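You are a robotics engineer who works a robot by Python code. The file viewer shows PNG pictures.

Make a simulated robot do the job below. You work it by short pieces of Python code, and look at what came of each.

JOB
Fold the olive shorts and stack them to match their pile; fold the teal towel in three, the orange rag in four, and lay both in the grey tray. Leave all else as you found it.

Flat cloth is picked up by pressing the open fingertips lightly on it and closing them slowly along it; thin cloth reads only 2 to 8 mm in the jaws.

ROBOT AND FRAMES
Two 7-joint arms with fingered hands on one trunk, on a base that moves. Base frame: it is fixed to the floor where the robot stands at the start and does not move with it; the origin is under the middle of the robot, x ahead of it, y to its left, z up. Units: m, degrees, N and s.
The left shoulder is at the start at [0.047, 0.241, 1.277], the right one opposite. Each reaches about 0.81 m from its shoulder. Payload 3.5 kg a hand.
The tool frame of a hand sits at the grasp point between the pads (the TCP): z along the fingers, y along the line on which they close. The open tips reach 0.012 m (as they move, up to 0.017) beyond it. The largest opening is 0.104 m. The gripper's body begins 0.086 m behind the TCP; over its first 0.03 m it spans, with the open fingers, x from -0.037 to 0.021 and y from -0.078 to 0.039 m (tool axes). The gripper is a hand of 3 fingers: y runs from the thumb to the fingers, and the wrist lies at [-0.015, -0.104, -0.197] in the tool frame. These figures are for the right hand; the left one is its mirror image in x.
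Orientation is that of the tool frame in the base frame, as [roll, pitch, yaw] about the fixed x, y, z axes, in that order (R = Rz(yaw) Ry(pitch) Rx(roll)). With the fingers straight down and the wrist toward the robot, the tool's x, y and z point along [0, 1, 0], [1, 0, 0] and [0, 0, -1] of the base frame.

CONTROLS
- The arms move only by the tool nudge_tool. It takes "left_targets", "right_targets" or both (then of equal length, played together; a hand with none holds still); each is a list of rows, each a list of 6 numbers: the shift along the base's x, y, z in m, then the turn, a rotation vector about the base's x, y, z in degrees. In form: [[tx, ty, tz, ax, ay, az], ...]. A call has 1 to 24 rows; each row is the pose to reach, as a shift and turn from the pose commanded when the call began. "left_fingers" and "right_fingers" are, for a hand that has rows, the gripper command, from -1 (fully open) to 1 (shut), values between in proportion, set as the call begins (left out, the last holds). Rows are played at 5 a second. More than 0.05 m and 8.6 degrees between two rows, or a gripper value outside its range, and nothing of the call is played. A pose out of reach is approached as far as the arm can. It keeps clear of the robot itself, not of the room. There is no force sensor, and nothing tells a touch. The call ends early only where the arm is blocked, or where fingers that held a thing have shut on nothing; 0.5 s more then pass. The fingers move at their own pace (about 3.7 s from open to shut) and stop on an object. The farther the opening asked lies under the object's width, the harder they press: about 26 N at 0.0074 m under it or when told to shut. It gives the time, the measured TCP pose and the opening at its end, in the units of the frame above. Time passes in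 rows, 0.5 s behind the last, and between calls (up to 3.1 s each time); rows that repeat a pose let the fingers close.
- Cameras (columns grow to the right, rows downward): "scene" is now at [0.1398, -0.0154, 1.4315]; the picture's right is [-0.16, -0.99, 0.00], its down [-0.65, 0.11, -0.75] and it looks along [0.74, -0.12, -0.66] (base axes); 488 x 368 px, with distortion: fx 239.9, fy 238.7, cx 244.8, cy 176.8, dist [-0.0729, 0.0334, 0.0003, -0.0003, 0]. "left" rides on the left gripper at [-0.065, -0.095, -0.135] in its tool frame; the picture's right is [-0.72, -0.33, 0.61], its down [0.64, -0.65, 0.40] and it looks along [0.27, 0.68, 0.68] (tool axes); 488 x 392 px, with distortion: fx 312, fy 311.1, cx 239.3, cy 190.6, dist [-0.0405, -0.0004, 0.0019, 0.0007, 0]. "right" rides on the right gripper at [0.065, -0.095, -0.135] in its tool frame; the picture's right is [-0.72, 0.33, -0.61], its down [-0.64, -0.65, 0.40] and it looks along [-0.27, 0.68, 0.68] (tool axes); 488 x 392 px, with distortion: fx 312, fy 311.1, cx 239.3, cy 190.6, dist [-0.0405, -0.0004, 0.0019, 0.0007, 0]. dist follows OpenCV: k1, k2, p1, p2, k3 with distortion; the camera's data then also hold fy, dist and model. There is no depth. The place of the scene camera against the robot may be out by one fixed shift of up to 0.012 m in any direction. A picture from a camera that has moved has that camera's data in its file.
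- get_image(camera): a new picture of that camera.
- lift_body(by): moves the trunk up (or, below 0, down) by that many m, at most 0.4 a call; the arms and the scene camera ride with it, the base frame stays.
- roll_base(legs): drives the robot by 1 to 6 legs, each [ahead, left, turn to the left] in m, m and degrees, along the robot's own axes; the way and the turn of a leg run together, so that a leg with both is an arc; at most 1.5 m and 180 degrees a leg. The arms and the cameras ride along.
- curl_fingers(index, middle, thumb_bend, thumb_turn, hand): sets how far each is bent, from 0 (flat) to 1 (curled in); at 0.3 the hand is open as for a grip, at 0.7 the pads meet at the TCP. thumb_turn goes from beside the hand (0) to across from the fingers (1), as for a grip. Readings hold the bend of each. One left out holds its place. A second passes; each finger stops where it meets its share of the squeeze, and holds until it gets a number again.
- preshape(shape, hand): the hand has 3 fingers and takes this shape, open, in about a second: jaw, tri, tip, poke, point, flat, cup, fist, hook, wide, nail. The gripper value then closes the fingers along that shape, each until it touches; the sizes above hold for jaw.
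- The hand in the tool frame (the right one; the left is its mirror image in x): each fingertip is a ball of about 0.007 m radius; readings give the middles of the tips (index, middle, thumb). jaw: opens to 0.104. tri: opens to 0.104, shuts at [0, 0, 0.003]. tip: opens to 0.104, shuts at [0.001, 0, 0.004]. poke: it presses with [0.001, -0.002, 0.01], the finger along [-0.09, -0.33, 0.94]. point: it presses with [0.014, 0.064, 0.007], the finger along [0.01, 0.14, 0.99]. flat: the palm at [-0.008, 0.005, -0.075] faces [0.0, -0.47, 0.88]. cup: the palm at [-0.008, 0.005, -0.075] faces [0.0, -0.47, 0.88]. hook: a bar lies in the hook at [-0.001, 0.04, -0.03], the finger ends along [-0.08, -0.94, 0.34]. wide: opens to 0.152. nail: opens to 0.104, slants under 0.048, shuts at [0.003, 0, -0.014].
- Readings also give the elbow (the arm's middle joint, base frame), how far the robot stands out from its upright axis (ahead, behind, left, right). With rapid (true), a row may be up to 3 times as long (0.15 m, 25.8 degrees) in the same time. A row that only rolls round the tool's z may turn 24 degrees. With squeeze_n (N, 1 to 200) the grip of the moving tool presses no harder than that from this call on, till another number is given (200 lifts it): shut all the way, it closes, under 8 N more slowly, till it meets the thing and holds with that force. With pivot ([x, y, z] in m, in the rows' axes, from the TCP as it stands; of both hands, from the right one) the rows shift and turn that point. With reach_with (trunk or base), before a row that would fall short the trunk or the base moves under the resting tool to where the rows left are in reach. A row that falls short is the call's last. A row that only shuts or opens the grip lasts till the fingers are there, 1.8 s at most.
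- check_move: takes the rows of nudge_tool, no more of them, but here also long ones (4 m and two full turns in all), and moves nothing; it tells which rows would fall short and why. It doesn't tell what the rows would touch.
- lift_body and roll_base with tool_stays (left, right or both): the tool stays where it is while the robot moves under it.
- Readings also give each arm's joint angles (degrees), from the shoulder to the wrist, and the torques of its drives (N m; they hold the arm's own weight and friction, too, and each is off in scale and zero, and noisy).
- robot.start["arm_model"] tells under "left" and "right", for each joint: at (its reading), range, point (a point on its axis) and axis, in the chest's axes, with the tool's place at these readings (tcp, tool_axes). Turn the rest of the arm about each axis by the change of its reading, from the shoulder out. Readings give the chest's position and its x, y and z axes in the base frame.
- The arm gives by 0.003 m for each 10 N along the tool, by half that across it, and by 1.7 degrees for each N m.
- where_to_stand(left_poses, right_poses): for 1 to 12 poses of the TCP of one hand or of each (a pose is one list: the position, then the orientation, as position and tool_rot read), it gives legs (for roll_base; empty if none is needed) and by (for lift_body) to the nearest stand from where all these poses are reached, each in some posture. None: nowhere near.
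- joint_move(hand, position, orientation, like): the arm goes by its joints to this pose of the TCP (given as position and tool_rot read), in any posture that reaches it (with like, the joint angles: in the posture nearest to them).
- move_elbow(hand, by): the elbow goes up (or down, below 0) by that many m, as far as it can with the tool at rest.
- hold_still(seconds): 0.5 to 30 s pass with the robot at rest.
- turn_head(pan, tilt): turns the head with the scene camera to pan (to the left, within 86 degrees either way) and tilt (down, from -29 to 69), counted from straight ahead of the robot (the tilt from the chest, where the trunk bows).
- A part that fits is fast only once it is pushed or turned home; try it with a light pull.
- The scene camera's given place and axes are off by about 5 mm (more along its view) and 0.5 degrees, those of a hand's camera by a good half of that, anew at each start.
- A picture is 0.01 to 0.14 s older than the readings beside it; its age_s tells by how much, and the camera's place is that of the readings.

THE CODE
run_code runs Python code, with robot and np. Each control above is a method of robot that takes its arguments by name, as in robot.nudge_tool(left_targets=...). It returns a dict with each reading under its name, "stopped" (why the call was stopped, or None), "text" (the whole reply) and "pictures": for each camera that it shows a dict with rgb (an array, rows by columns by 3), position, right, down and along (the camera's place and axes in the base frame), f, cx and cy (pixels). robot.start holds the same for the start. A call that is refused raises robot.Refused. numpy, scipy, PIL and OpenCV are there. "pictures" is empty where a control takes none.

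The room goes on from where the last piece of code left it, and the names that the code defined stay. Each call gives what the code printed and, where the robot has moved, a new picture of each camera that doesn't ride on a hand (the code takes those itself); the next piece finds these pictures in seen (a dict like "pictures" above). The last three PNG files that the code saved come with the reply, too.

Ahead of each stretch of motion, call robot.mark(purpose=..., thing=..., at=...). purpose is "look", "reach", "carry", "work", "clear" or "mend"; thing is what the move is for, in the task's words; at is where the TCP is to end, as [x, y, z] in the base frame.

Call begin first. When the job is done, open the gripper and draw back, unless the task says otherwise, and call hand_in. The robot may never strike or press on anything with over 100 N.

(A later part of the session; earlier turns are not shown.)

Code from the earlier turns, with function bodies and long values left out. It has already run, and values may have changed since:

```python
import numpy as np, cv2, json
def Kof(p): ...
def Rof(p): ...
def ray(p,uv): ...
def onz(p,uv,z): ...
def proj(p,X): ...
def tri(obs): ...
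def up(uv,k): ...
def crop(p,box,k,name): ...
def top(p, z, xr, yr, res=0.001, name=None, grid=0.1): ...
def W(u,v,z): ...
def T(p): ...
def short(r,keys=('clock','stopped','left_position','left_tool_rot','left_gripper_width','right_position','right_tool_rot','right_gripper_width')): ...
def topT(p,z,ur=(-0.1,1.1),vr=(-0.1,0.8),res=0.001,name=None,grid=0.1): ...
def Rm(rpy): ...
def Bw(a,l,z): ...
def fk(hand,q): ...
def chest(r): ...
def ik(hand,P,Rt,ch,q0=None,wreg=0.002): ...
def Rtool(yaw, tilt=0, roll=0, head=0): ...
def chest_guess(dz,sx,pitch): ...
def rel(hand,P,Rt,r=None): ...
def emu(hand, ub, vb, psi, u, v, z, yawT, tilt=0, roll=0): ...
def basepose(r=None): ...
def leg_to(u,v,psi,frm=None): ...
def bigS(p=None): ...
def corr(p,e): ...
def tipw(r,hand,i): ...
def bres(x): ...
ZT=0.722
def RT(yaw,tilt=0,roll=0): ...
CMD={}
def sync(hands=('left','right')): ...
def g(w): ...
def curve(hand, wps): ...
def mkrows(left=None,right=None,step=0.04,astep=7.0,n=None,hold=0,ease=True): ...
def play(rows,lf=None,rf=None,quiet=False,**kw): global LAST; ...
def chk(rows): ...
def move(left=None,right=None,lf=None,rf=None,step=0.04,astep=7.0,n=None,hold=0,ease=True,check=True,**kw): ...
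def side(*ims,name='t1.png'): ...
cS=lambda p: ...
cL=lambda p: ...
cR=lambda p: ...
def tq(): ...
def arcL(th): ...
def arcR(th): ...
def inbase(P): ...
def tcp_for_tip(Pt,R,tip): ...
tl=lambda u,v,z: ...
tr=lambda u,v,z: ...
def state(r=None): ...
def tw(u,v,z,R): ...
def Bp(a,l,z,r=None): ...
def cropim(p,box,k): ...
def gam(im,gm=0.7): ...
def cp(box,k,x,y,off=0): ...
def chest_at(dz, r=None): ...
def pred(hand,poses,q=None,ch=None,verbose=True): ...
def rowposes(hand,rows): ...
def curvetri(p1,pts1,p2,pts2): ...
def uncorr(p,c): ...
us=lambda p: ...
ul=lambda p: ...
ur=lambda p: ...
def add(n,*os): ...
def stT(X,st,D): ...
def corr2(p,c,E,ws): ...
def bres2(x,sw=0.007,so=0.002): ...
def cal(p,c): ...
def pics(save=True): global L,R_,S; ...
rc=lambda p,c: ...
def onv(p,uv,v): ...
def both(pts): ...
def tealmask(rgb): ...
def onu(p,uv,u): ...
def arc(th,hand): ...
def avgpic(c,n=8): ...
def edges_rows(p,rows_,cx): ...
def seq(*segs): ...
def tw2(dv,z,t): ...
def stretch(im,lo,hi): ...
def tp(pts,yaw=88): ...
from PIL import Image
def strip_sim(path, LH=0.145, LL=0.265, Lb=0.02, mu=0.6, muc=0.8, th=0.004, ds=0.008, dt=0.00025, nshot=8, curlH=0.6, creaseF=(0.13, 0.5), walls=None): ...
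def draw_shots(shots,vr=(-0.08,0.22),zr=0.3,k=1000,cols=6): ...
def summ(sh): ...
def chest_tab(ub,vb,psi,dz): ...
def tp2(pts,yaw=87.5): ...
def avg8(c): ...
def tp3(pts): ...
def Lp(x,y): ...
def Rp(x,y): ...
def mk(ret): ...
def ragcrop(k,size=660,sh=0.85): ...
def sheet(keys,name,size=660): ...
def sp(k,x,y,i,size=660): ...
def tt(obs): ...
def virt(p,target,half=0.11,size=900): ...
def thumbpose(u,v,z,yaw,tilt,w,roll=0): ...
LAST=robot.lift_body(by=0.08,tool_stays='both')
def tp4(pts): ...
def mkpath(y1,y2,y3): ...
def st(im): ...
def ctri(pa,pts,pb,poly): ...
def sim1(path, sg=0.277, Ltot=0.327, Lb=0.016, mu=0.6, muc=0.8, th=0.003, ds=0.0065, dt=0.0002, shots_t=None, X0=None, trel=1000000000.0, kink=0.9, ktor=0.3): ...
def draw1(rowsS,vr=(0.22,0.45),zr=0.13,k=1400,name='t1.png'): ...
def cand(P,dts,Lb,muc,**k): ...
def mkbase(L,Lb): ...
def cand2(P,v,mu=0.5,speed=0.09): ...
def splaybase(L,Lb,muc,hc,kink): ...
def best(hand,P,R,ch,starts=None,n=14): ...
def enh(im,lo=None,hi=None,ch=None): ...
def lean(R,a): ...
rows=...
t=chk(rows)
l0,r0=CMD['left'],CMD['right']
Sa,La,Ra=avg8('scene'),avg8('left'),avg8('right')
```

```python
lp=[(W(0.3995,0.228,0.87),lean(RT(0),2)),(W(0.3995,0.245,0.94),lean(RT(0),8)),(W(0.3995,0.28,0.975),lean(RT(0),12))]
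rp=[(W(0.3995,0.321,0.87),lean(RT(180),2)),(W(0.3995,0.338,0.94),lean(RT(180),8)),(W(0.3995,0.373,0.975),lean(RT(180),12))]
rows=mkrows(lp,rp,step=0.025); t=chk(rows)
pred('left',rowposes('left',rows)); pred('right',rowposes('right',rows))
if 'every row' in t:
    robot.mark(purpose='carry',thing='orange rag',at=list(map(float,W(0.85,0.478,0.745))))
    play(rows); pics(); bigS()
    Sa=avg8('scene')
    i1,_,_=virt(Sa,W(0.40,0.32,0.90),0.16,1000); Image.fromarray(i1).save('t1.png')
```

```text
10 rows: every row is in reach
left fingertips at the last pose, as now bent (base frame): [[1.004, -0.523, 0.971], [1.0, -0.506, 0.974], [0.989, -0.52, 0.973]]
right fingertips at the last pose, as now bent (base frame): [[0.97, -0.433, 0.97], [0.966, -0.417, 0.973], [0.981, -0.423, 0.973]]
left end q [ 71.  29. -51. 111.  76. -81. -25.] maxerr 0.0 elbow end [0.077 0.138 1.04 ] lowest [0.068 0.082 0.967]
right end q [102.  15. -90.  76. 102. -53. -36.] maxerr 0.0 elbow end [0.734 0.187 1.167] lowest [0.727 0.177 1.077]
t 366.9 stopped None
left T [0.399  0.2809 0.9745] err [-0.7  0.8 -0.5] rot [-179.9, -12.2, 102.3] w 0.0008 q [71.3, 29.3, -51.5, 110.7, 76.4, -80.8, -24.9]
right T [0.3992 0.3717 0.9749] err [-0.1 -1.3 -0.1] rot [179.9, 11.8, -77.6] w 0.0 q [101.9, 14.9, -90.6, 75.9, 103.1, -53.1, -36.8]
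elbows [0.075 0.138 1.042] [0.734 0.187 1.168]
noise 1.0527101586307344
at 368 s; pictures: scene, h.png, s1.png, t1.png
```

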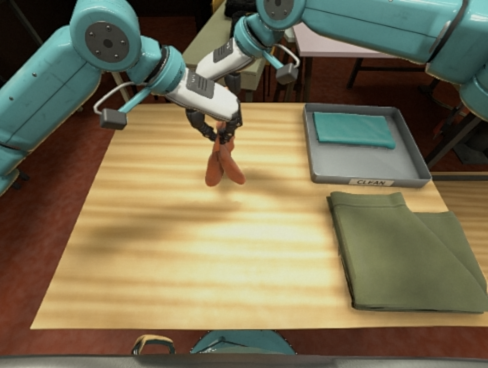

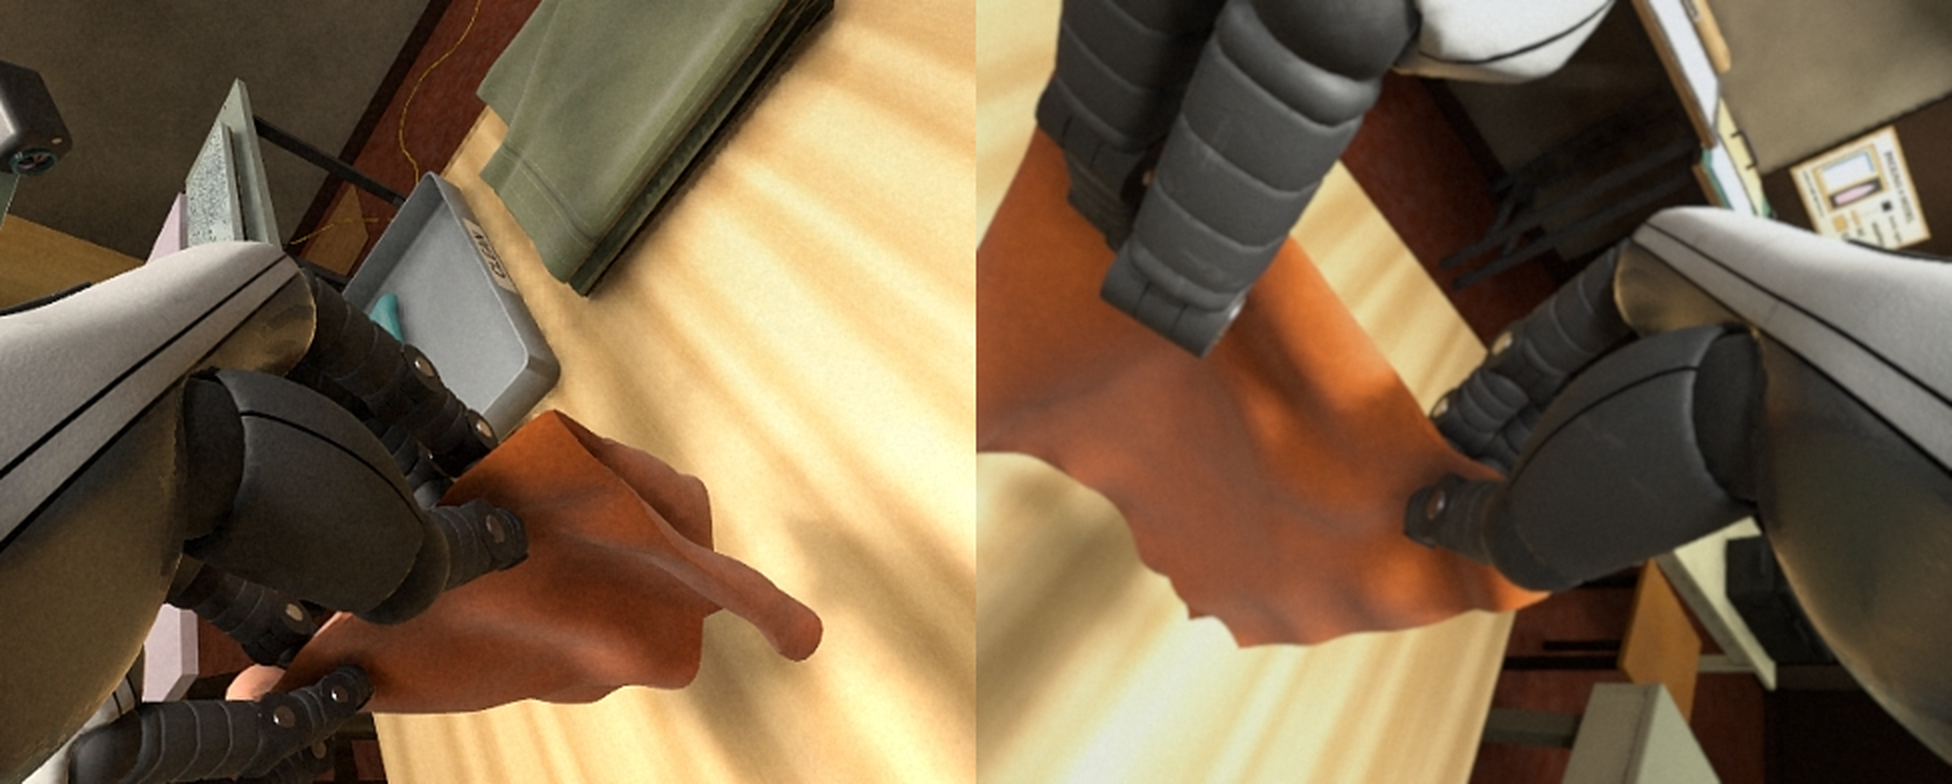

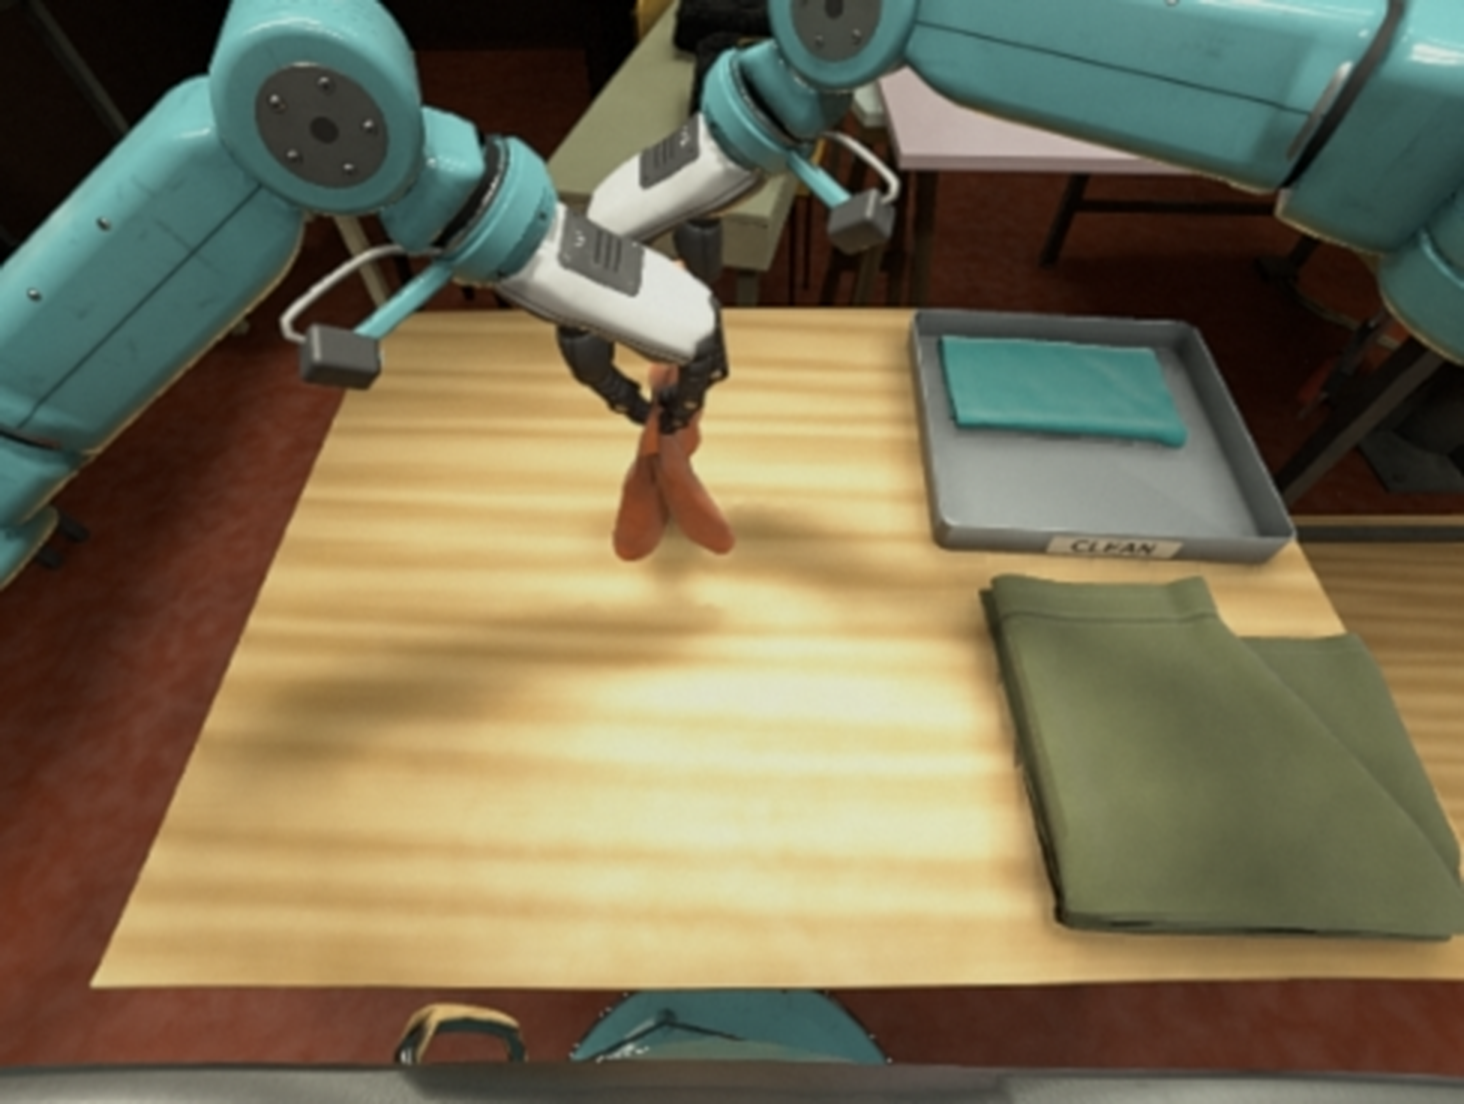

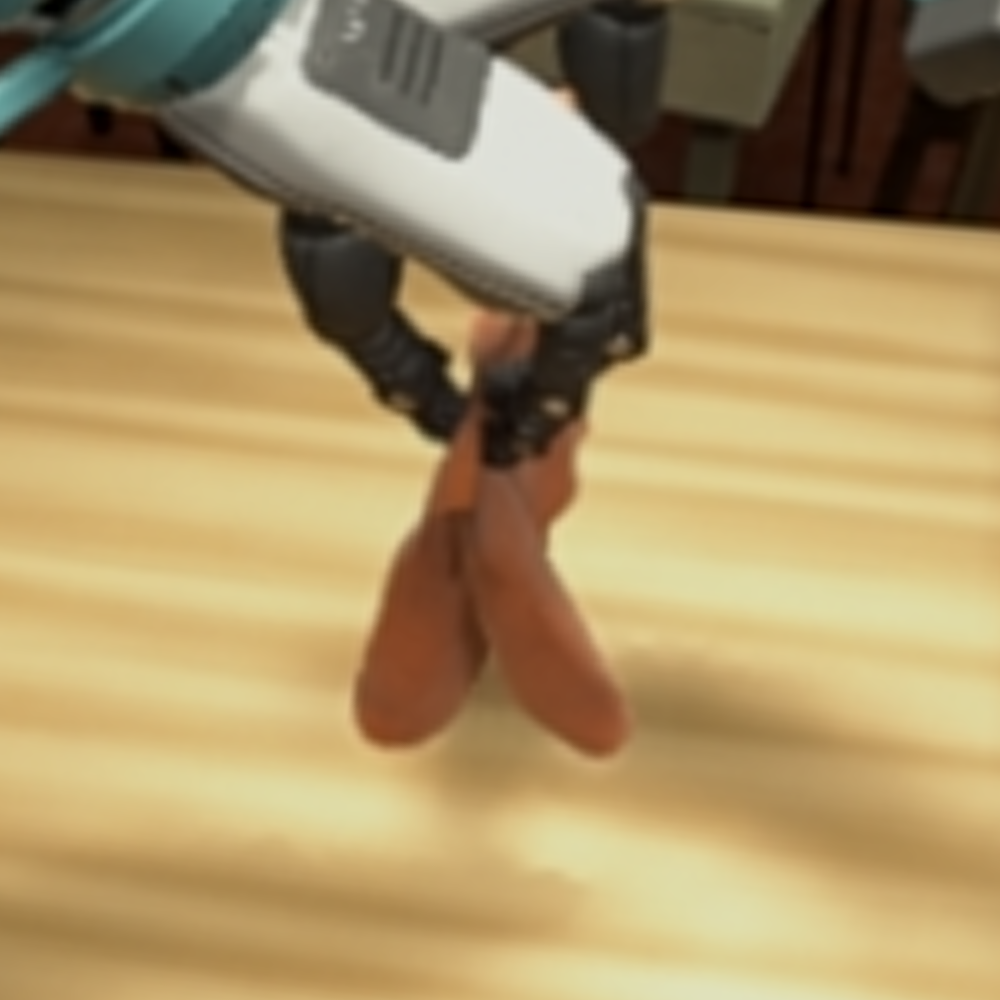

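```python
qa,qb=np.array(LAST['left_joint angles']),np.array(LAST['right_joint angles'])
def trayv(u): return -0.047*(u-0.643)
for ub,dz,ll,lr in ((0.70,-0.21,3,8),(0.68,-0.21,3,8),(0.72,-0.21,3,8),(0.70,-0.23,0,8),(0.70,-0.21,4,12),(0.74,-0.22,0,10)):
    ch=chest_tab(ub,-0.196,90.5,dz); print(ub,dz,ll,lr)
    for h,q,v,y,le in (('left',qa,0.389,0,ll),('right',qb,0.482,180,lr)):
        ps=[(W(u,v+trayv(u),z),lean(RT(y-2.7,ti if h=='right' else -ti),le)) for u,z,ti in ((0.68,0.93,0),(0.70,0.88,0),(0.78,0.83,8),(0.82,0.78,15),(0.845,0.745,20))]
        o=pred(h,[ps[0]]*3+ps,q=q,ch=ch,verbose=False)[3:]; print('  ',h,[x[1] for x in o],[float(x[2][2]) for x in o],o[0][0],o[-1][0])
print(basepose())
```

```text
0.7 -0.21 3 8
   left [0.0, 0.0, 0.0, 0.0021, 0.017] [1.012, 0.986, 0.996, 1.023, 1.007] [ 90.  11. -49.  67.  85. -90. -44.] [ 92. -21. -90.  30.  90. -63. -44.]
   right [0.0008, 0.0028, 0.0097, 0.0051, 0.0015] [1.097, 1.074, 1.041, 1.006, 0.976] [109.  -9. -80.  11. 114. -75. -71.] [  85.   12.  -67.   11.  127.  -77. -109.]
0.68 -0.21 3 8
   left [0.0, 0.0, 0.0, 0.0081, 0.0239] [1.015, 0.99, 1.004, 1.025, 1.006] [ 91.   8. -50.  65.  84. -89. -44.] [ 92. -21. -90.  33.  88. -61. -42.]
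   right [0.0, 0.0, 0.0, 0.0, 0.0027] [1.092, 1.063, 1.018, 0.985, 0.976] [108.  -2. -81.  23. 113. -74. -67.] [  85.   15.  -66.   12.  127.  -78. -110.]
0.72 -0.21 3 8
   left [0.0, 0.0, 0.0, 0.0, 0.0104] [1.009, 0.983, 0.989, 1.001, 1.008] [ 90.  13. -48.  68.  86. -91. -45.] [ 92. -21. -89.  28.  90. -65. -47.]
   right [0.0033, 0.0005, 0.0091, 0.0055, 0.0006] [1.096, 1.074, 1.041, 1.007, 0.976] [109. -11. -80.  11. 113. -73. -69.] [  85.   10.  -66.   11.  127.  -75. -108.]
0.7 -0.23 0 8
   left [0.0, 0.0, 0.0, 0.0006, 0.0148] [1.001, 0.974, 0.983, 1.009, 0.998] [ 94.  10. -48.  67.  87. -93. -41.] [ 96. -21. -90.  31.  93. -67. -43.]
   right [0.0, 0.0, 0.0, 0.0, 0.0] [1.081, 1.052, 1.006, 0.967, 0.946] [112.  -0. -81.  31. 113. -73. -60.] [ 84.  25. -68.  38. 127. -69. -96.]
0.7 -0.21 4 12
   left [0.0, 0.0, 0.0, 0.0009, 0.0157] [1.011, 0.985, 0.994, 1.02, 1.007] [ 90.  11. -49.  68.  85. -89. -44.] [ 92. -21. -90.  31.  88. -63. -44.]
   right [0.0, 0.0, 0.0, 0.0, 0.0] [1.089, 1.061, 1.015, 0.978, 0.961] [108.   1. -82.  34. 111. -67. -61.] [  81.   20.  -66.   28.  127.  -70. -106.]
0.74 -0.22 0 10
   left [0.0, 0.0, 0.0, 0.0, 0.0053] [1.004, 0.977, 0.98, 0.986, 1.004] [ 91.  15. -47.  68.  89. -95. -45.] [ 94. -21. -88.  25.  93. -70. -50.]
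   right [0.0008, 0.0038, 0.0145, 0.0121, 0.0061] [1.091, 1.069, 1.036, 1.001, 0.976] [111. -14. -81.  11. 113. -72. -68.] [  88.    6.  -67.    4.  127.  -77. -111.]
(np.float64(0.44288907936281796), np.float64(-0.19407648848110245), np.float64(90.3))
at 368 s; pictures: none, as the robot has not moved
```

```python
leg=leg_to(0.70,-0.198,90.3); print(leg)
robot.mark(purpose='carry',thing='orange rag',at=list(map(float,W(0.81,0.475,0.745))))
LAST=robot.roll_base(legs=[leg]); sync(('left','right')); state(); print(basepose(),LAST['stopped'])
if not LAST['stopped']:
    LAST=robot.lift_body(by=-0.09,tool_stays='both'); sync(('left','right')); state(); print(LAST['stopped'],LAST['chest position'],LAST['trunk travel left (down, up)'])
pics(); bigS()
Sa=avg8('scene'); topT(Sa,0.727,(0.58,1.02),(0.28,0.72),0.0004,'t1.png',0.05);
```

```text
[-0.005269681217491668, -0.2570868528598929, 0.0]
t 370.1 stopped None
left T [0.6562 0.2754 0.9745] err [0. 0. 0.] rot [-179.9, -12.2, 102.2] w 0.0 q [71.3, 29.3, -51.5, 110.8, 76.4, -80.8, -24.8]
right T [0.6563 0.3667 0.9748] err [0. 0. 0.] rot [179.9, 11.9, -77.6] w 0.0 q [101.9, 14.9, -90.7, 76.0, 103.0, -53.1, -36.7]
elbows [0.332 0.133 1.042] [0.99  0.182 1.168]
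(np.float64(0.6993203115045834), np.float64(-0.19672661720553358), np.float64(90.1)) None
t 371.9 stopped None
left T [0.6566 0.276  0.9752] err [0. 0. 0.] rot [-180.0, -12.3, 102.1] w 0.0 q [86.4, 26.5, -45.0, 115.0, 84.2, -91.0, -14.6]
right T [0.6563 0.3667 0.9753] err [0. 0. 0.] rot [179.9, 11.9, -77.7] w 0.0 q [116.3, 17.1, -85.7, 82.9, 105.4, -60.4, -28.3]
elbows [0.344 0.188 0.995] [1.003 0.207 1.124]
None [1.3701, -0.8282, 1.0701] [-0.164, 0.59]
noise 1.0512853032596685
at 373 s; pictures: scene, h.png, s1.png, t1.png
```

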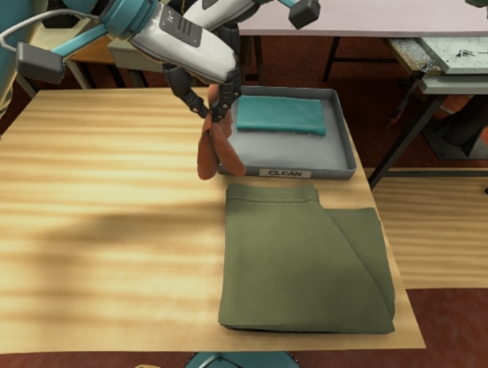

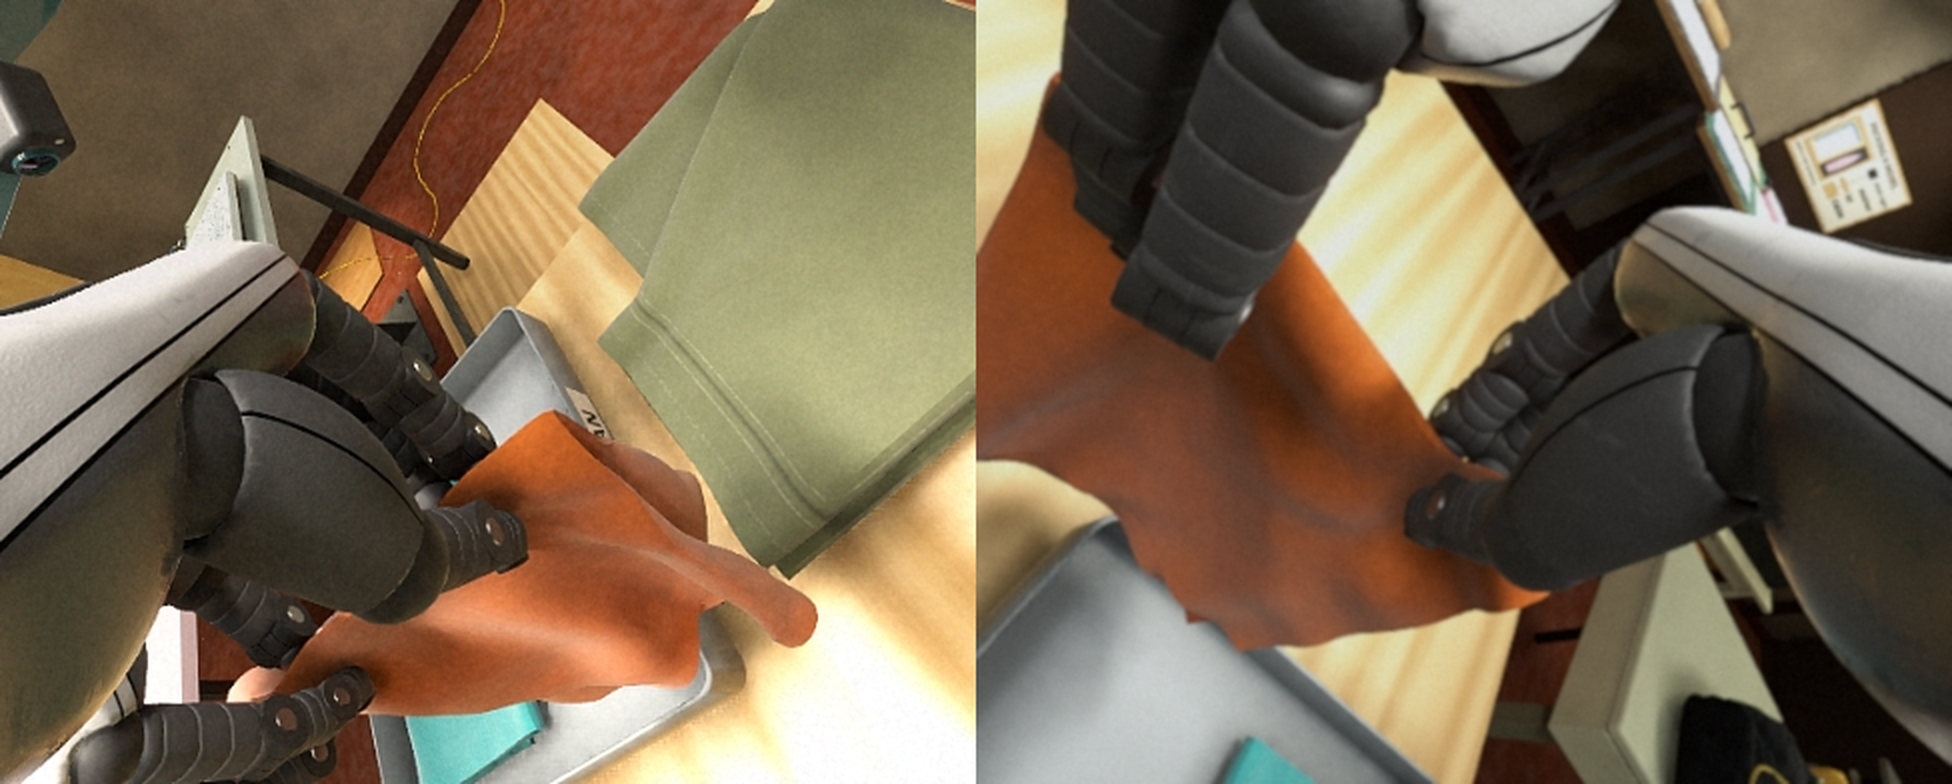

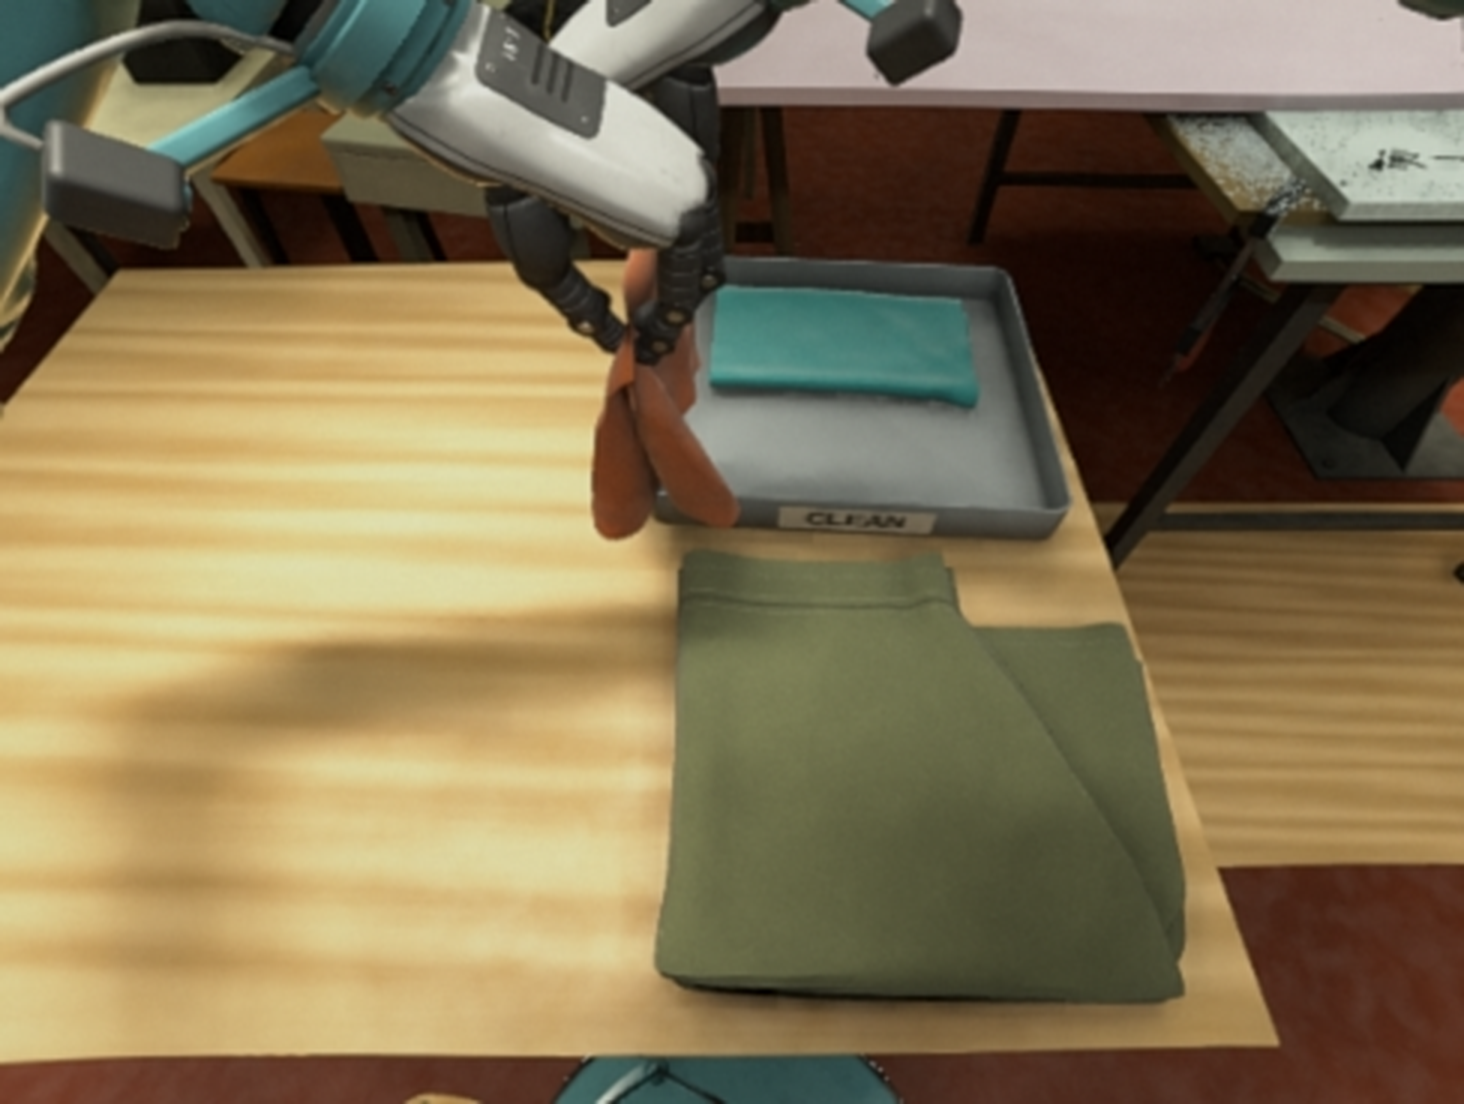

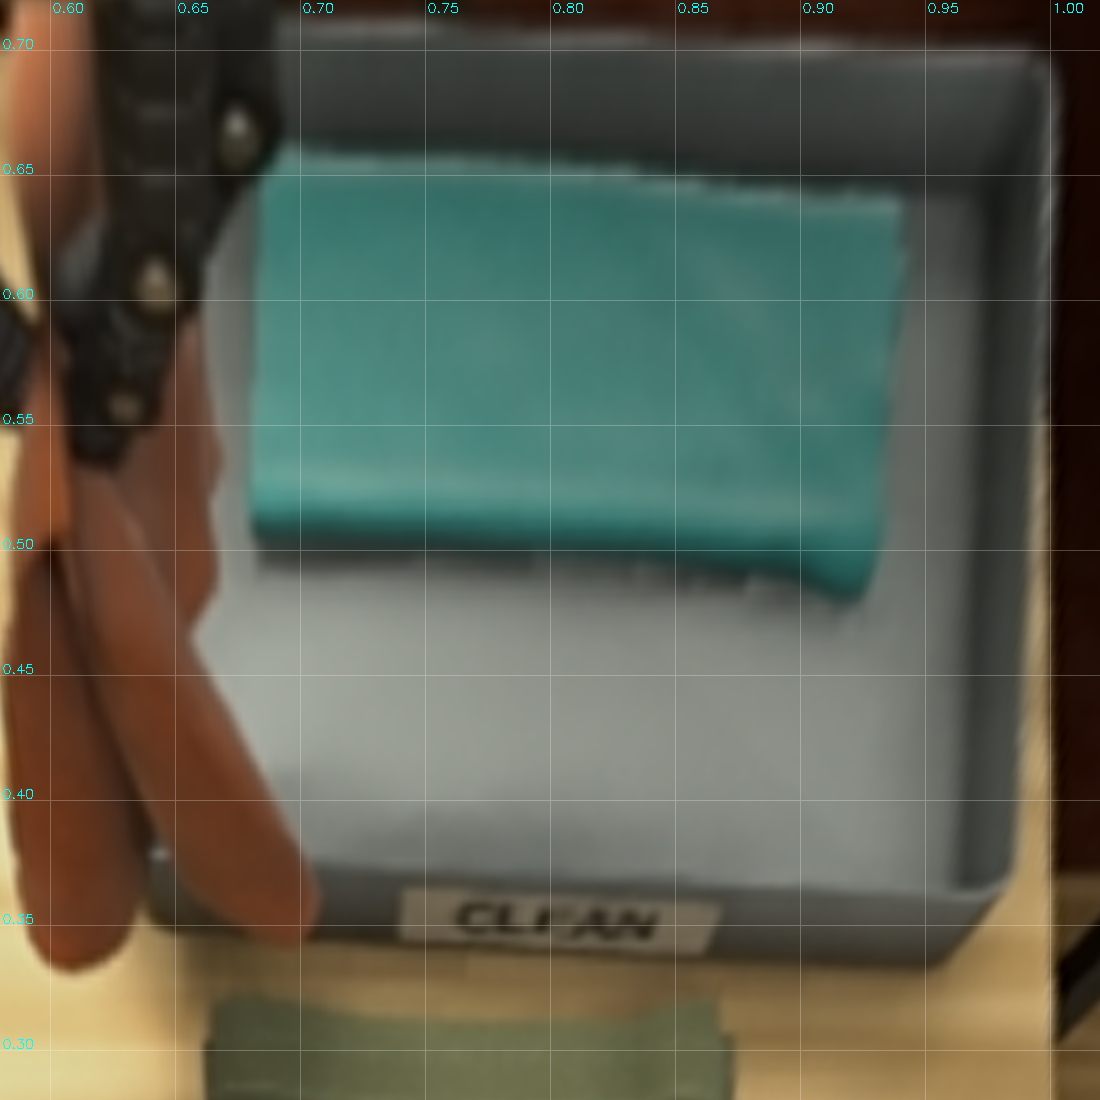

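```python
La,Ra=avg8('left'),avg8('right')
print('left tube tip',tt([(Sa,up((617,530),3)),(La,up((798,632),2))]))
print('crest near',tt([(Sa,up((622,384),3)),(La,up((555,412),2))]))
def onuu(p,uv,u):
    o,d=ray(p,uv); a,b=T(o),T(o+d); return (a+(b-a)*(u-a[0])/(b[0]-a[0])).round(3)
for u in (0.656,0.666,0.676):
    print(u,'R cam',[onuu(Ra,up((x-976,y),2),u).tolist() for x,y in ((1240,648),(1188,620),(1120,510),(1545,595))])
for u in (0.636,0.646,0.656):
    print(u,'L cam',[onuu(La,up((x,y),2),u).tolist() for x,y in ((695,680),(600,700),(400,712),(235,690))])
print(T(Sa['position']),T(La['position']),T(Ra['position']))
```

```text
noise 3.356553877218311
noise 1.7327461199277518
left tube tip (array([0.6259, 0.2844, 0.8056]), [0.0009, 0.0009])
crest near (array([0.6564, 0.2386, 0.9817]), [0.0005, 0.0005])
0.656 R cam [[0.656, 0.448, 0.762], [0.656, 0.42, 0.747], [0.656, 0.339, 0.813], [0.656, 0.417, 0.979]]
0.666 R cam [[0.666, 0.43, 0.796], [0.666, 0.405, 0.783], [0.666, 0.333, 0.842], [0.666, 0.402, 0.99]]
0.676 R cam [[0.676, 0.413, 0.83], [0.676, 0.39, 0.818], [0.676, 0.326, 0.871], [0.676, 0.388, 1.002]]
0.636 L cam [[0.636, 0.344, 0.794], [0.636, 0.356, 0.855], [0.636, 0.352, 0.961], [0.636, 0.333, 1.024]]
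0.646 L cam [[0.646, 0.367, 0.754], [0.646, 0.38, 0.822], [0.646, 0.376, 0.944], [0.646, 0.354, 1.014]]
0.656 L cam [[0.656, 0.389, 0.713], [0.656, 0.404, 0.79], [0.656, 0.399, 0.926], [0.656, 0.375, 1.005]]
[0.70624874 0.00969012 1.1987189 ] [0.56262029 0.18105313 1.09151358] [0.75224963 0.27666907 1.09096206]
at 373 s; pictures: none, as the robot has not moved
```

```python
def RL(ti=0,le=0): return lean(RT(-2.7,-ti),le)
def RR(ti=0,le=0): return lean(RT(177.3,ti),le)
def pair(u,z,ti=0,ll=2,lr=10,dv=0):
    v=0.389+trayv(u)+dv
    return (W(u,v,z),RL(ti,ll)),(W(u+0.0043,v+0.0918,z),RR(ti,lr))
for ll,lr in ((0,9),(2,10),(3,12)):
    ps=[pair(0.675,0.965,0,(12+ll)/2,(12+lr)/2,-0.055),pair(0.688,0.945,0,ll,lr)]
    full=ps+[pair(0.70,0.885,0,ll,lr),pair(0.78,0.83,3,ll,lr),pair(0.82,0.775,6,ll,lr),pair(0.835,0.75,8,ll,lr)]
    rows=mkrows([p[0] for p in full],[p[1] for p in full],step=0.035); print(ll,lr); chk(rows)
```

```text
0 9
13 rows: every row is in reach
left fingertips at the last pose, as now bent (base frame): [[1.406, -0.333, 0.745], [1.403, -0.315, 0.745], [1.391, -0.329, 0.749]]
right fingertips at the last pose, as now bent (base frame): [[1.379, -0.244, 0.745], [1.374, -0.228, 0.747], [1.389, -0.234, 0.747]]
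2 10
13 rows: every row is in reach
left fingertips at the last pose, as now bent (base frame): [[1.405, -0.333, 0.744], [1.402, -0.315, 0.745], [1.391, -0.329, 0.749]]
right fingertips at the last pose, as now bent (base frame): [[1.378, -0.244, 0.745], [1.374, -0.228, 0.748], [1.389, -0.234, 0.747]]
3 12
13 rows: every row is in reach
left fingertips at the last pose, as now bent (base frame): [[1.405, -0.333, 0.744], [1.402, -0.315, 0.745], [1.391, -0.329, 0.749]]
right fingertips at the last pose, as now bent (base frame): [[1.378, -0.244, 0.745], [1.374, -0.228, 0.748], [1.389, -0.234, 0.747]]
at 373 s; pictures: scene
```

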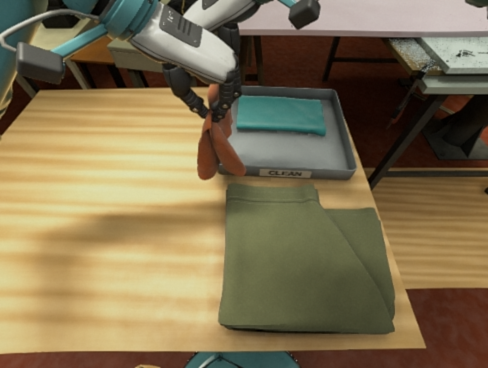

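```python
ll,lr=1,8.5
ps=[pair(0.675,0.968,0,(12+ll)/2,(12+lr)/2,-0.055),pair(0.688,0.945,0,ll,lr)]
full=ps+[pair(0.70,0.885,0,ll,lr),pair(0.78,0.83,3,ll,lr),pair(0.82,0.775,6,ll,lr),pair(0.835,0.75,8,ll,lr)]
t=chk(mkrows([p[0] for p in full],[p[1] for p in full],step=0.035))
if 'every row' in t:
    move([p[0] for p in ps],[p[1] for p in ps],step=0.02); pics(); bigS()
    Sa,La,Ra=avg8('scene'),avg8('left'),avg8('right')
    i1,_,_=virt(Sa,W(0.70,0.41,0.85),0.16,1000); Image.fromarray(i1).save('t1.png')
```

```text
13 rows: every row is in reach
left fingertips at the last pose, as now bent (base frame): [[1.405, -0.333, 0.745], [1.402, -0.315, 0.745], [1.391, -0.329, 0.749]]
right fingertips at the last pose, as now bent (base frame): [[1.379, -0.244, 0.745], [1.374, -0.228, 0.747], [1.389, -0.235, 0.747]]
t 374.7 stopped None
left T [0.6873 0.3869 0.9444] err [-0.7 -0.1 -0.6] rot [-179.8, -1.2, 99.6] w 0.0 q [92.1, 11.4, -49.0, 70.1, 86.6, -91.5, -39.7]
right T [0.6922 0.478  0.944 ] err [-0.  -0.7 -1. ] rot [179.7, 8.2, -80.1] w 0.0 q [109.8, 2.8, -79.8, 37.0, 110.6, -72.1, -58.2]
elbows [0.422 0.213 1.016] [0.927 0.217 1.095]
noise 1.0528054723800289
noise 5.658486641970968
noise 2.6682664063987747
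at 375 s; pictures: scene, h.png, s1.png, t1.png
```

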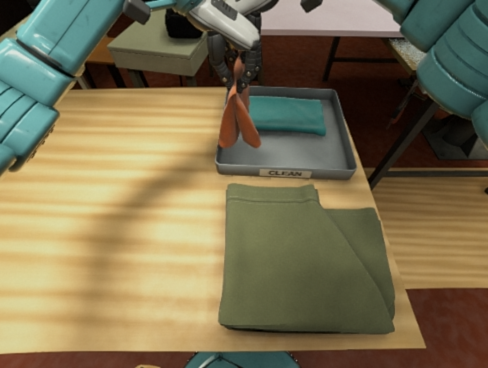

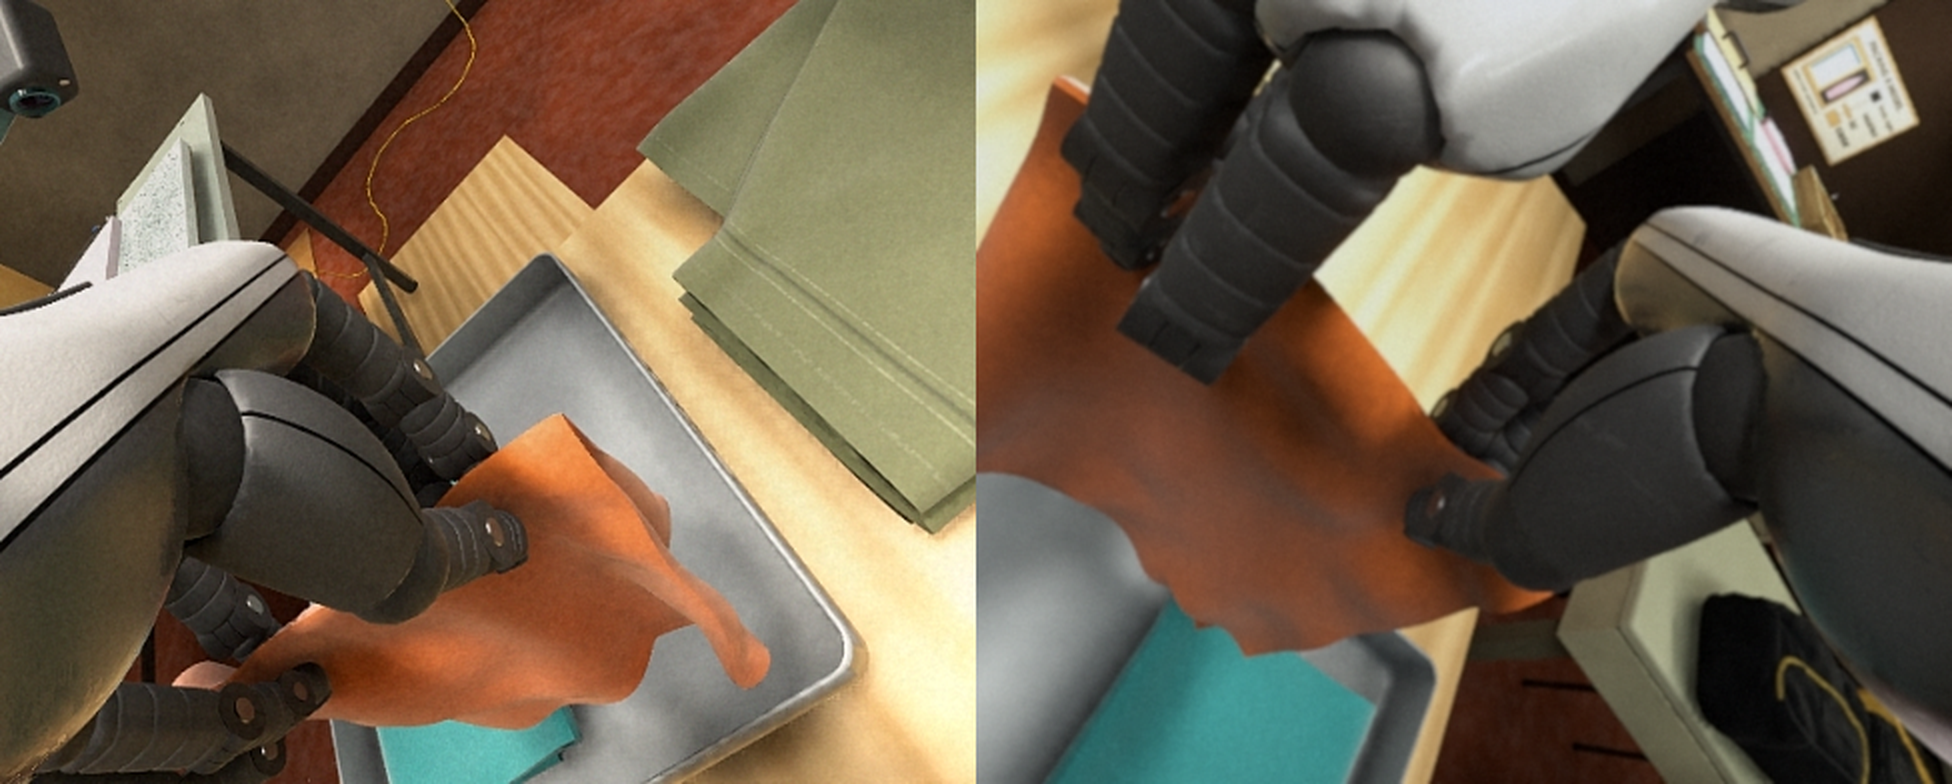

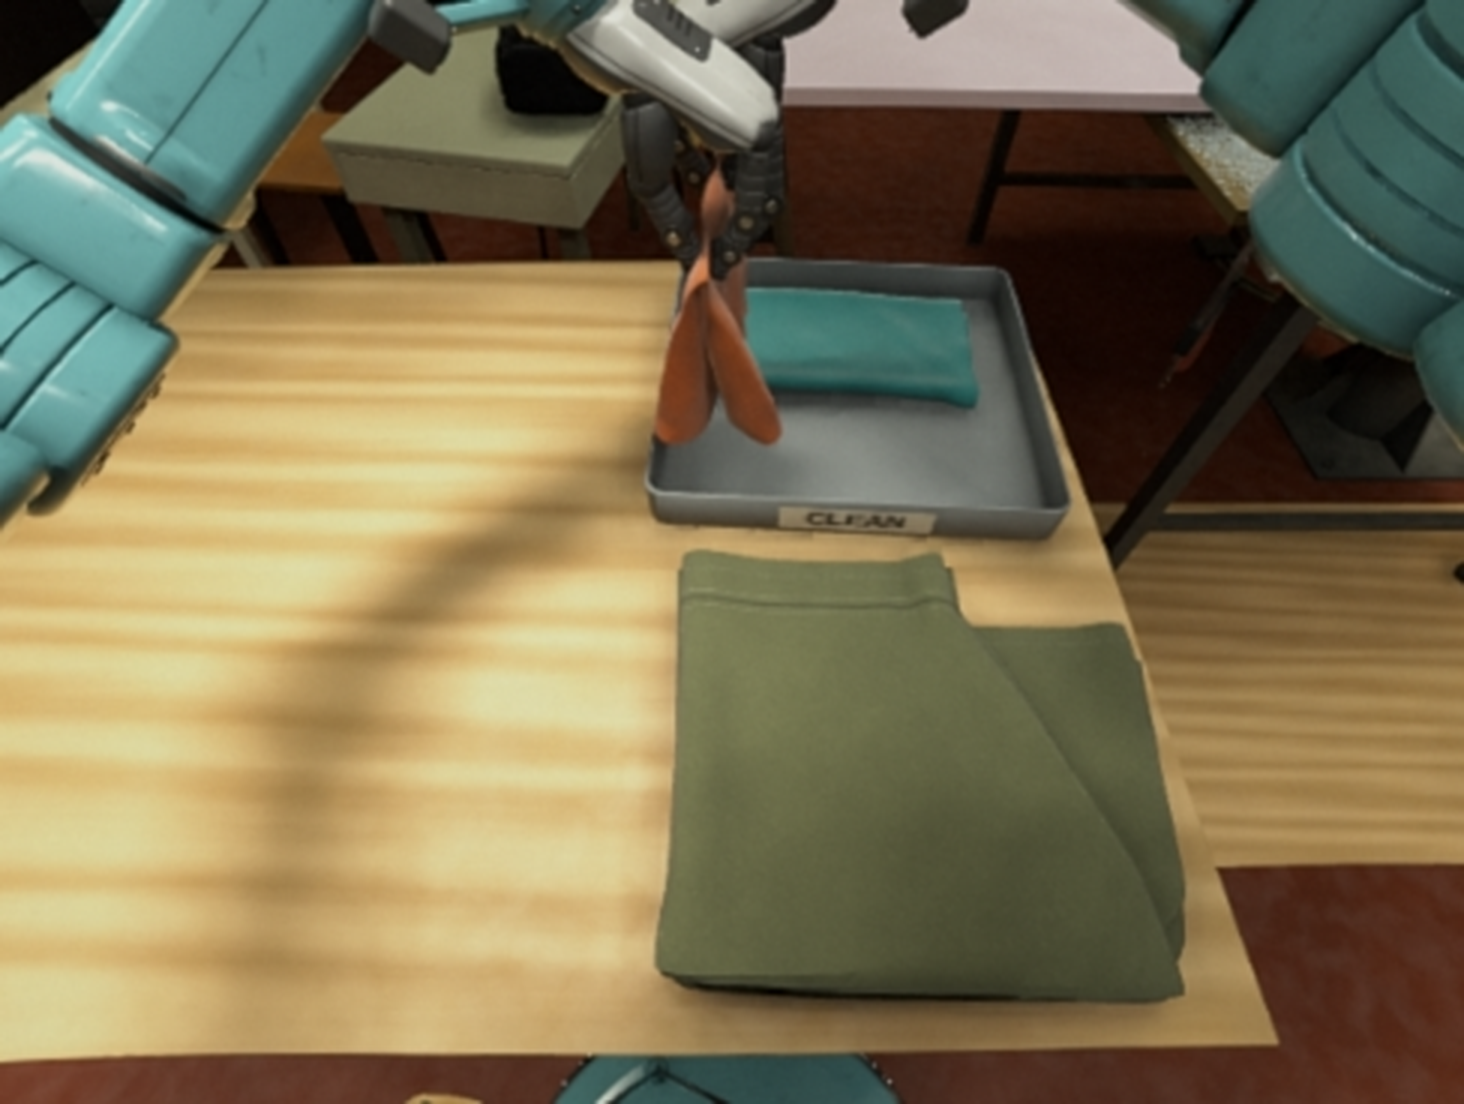

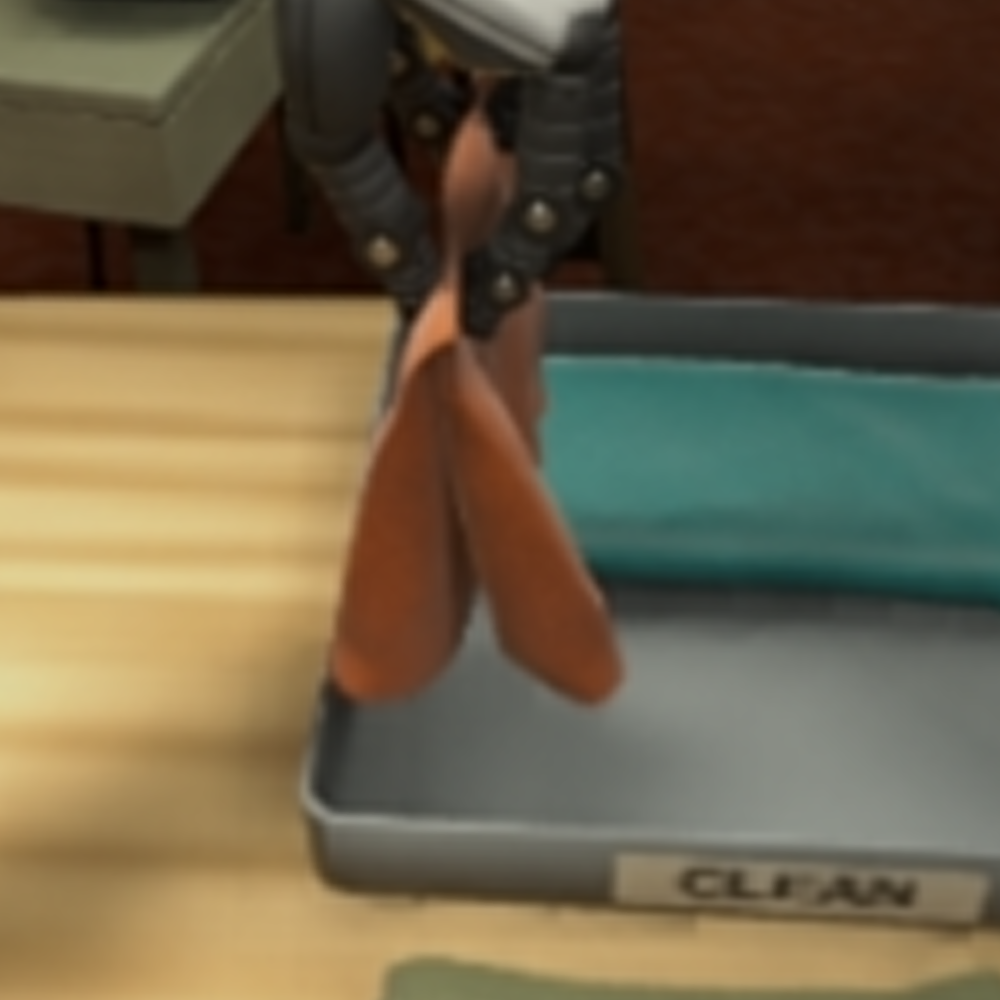

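```python
print('left tube tip',tt([(Sa,up((675,437),3)),(La,up((752,678),2))]))
print('right tube tip',tt([(Sa,up((771,437),3)),(Ra,up((985-976,470),2))]))
for u in (0.695,0.705,0.715):
    print(u,'R cam',[onuu(Ra,up((x-976,y),2),u).tolist() for x,y in ((1248,655),(1198,627),(1120,520))])
for uend,ti,l2,r2 in ((0.86,5,6,10),(0.875,0,8,12),(0.89,0,10,12),(0.90,0,12,14),(0.92,0,15,15)):
    full=[pair(0.688,0.893,0,1,8.5),pair(0.735,0.88,0,2,9),pair(0.785,0.845,0,4,10),pair(uend-0.035,0.79,ti/2,(4+l2)/2,r2),pair(uend,0.748,ti,l2,r2)]
    print(uend); chk(mkrows([p[0] for p in full],[p[1] for p in full],step=0.035))
```

```text
left tube tip (array([0.6542, 0.3935, 0.7767]), [0.0037, 0.0037])
right tube tip (array([0.721 , 0.3877, 0.7937]), [0.0124, 0.0124])
0.695 R cam [[0.695, 0.553, 0.726], [0.695, 0.522, 0.72], [0.695, 0.442, 0.79]]
0.705 R cam [[0.705, 0.535, 0.764], [0.705, 0.507, 0.758], [0.705, 0.437, 0.821]]
0.715 R cam [[0.715, 0.517, 0.802], [0.715, 0.493, 0.797], [0.715, 0.431, 0.851]]
0.86
10 rows: every row is in reach
left fingertips at the last pose, as now bent (base frame): [[1.43, -0.329, 0.742], [1.427, -0.311, 0.744], [1.416, -0.325, 0.746]]
right fingertips at the last pose, as now bent (base frame): [[1.403, -0.24, 0.743], [1.4, -0.224, 0.746], [1.414, -0.23, 0.745]]
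0.875
11 rows: every row is in reach
left fingertips at the last pose, as now bent (base frame): [[1.445, -0.326, 0.743], [1.443, -0.308, 0.745], [1.431, -0.323, 0.746]]
right fingertips at the last pose, as now bent (base frame): [[1.418, -0.237, 0.742], [1.415, -0.221, 0.746], [1.429, -0.228, 0.746]]
0.89
11 rows: every row is in reach
left fingertips at the last pose, as now bent (base frame): [[1.46, -0.323, 0.743], [1.457, -0.306, 0.746], [1.446, -0.32, 0.746]]
right fingertips at the last pose, as now bent (base frame): [[1.433, -0.235, 0.742], [1.429, -0.218, 0.746], [1.444, -0.225, 0.746]]
0.9
11 rows: every row is in reach
left fingertips at the last pose, as now bent (base frame): [[1.47, -0.321, 0.742], [1.467, -0.304, 0.746], [1.455, -0.318, 0.746]]
right fingertips at the last pose, as now bent (base frame): [[1.443, -0.233, 0.742], [1.439, -0.217, 0.746], [1.454, -0.224, 0.746]]
0.92
12 rows: every row is in reach
left fingertips at the last pose, as now bent (base frame): [[1.49, -0.318, 0.742], [1.487, -0.301, 0.747], [1.475, -0.315, 0.746]]
right fingertips at the last pose, as now bent (base frame): [[1.463, -0.229, 0.742], [1.459, -0.213, 0.746], [1.474, -0.22, 0.746]]
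at 375 s; pictures: scene
```

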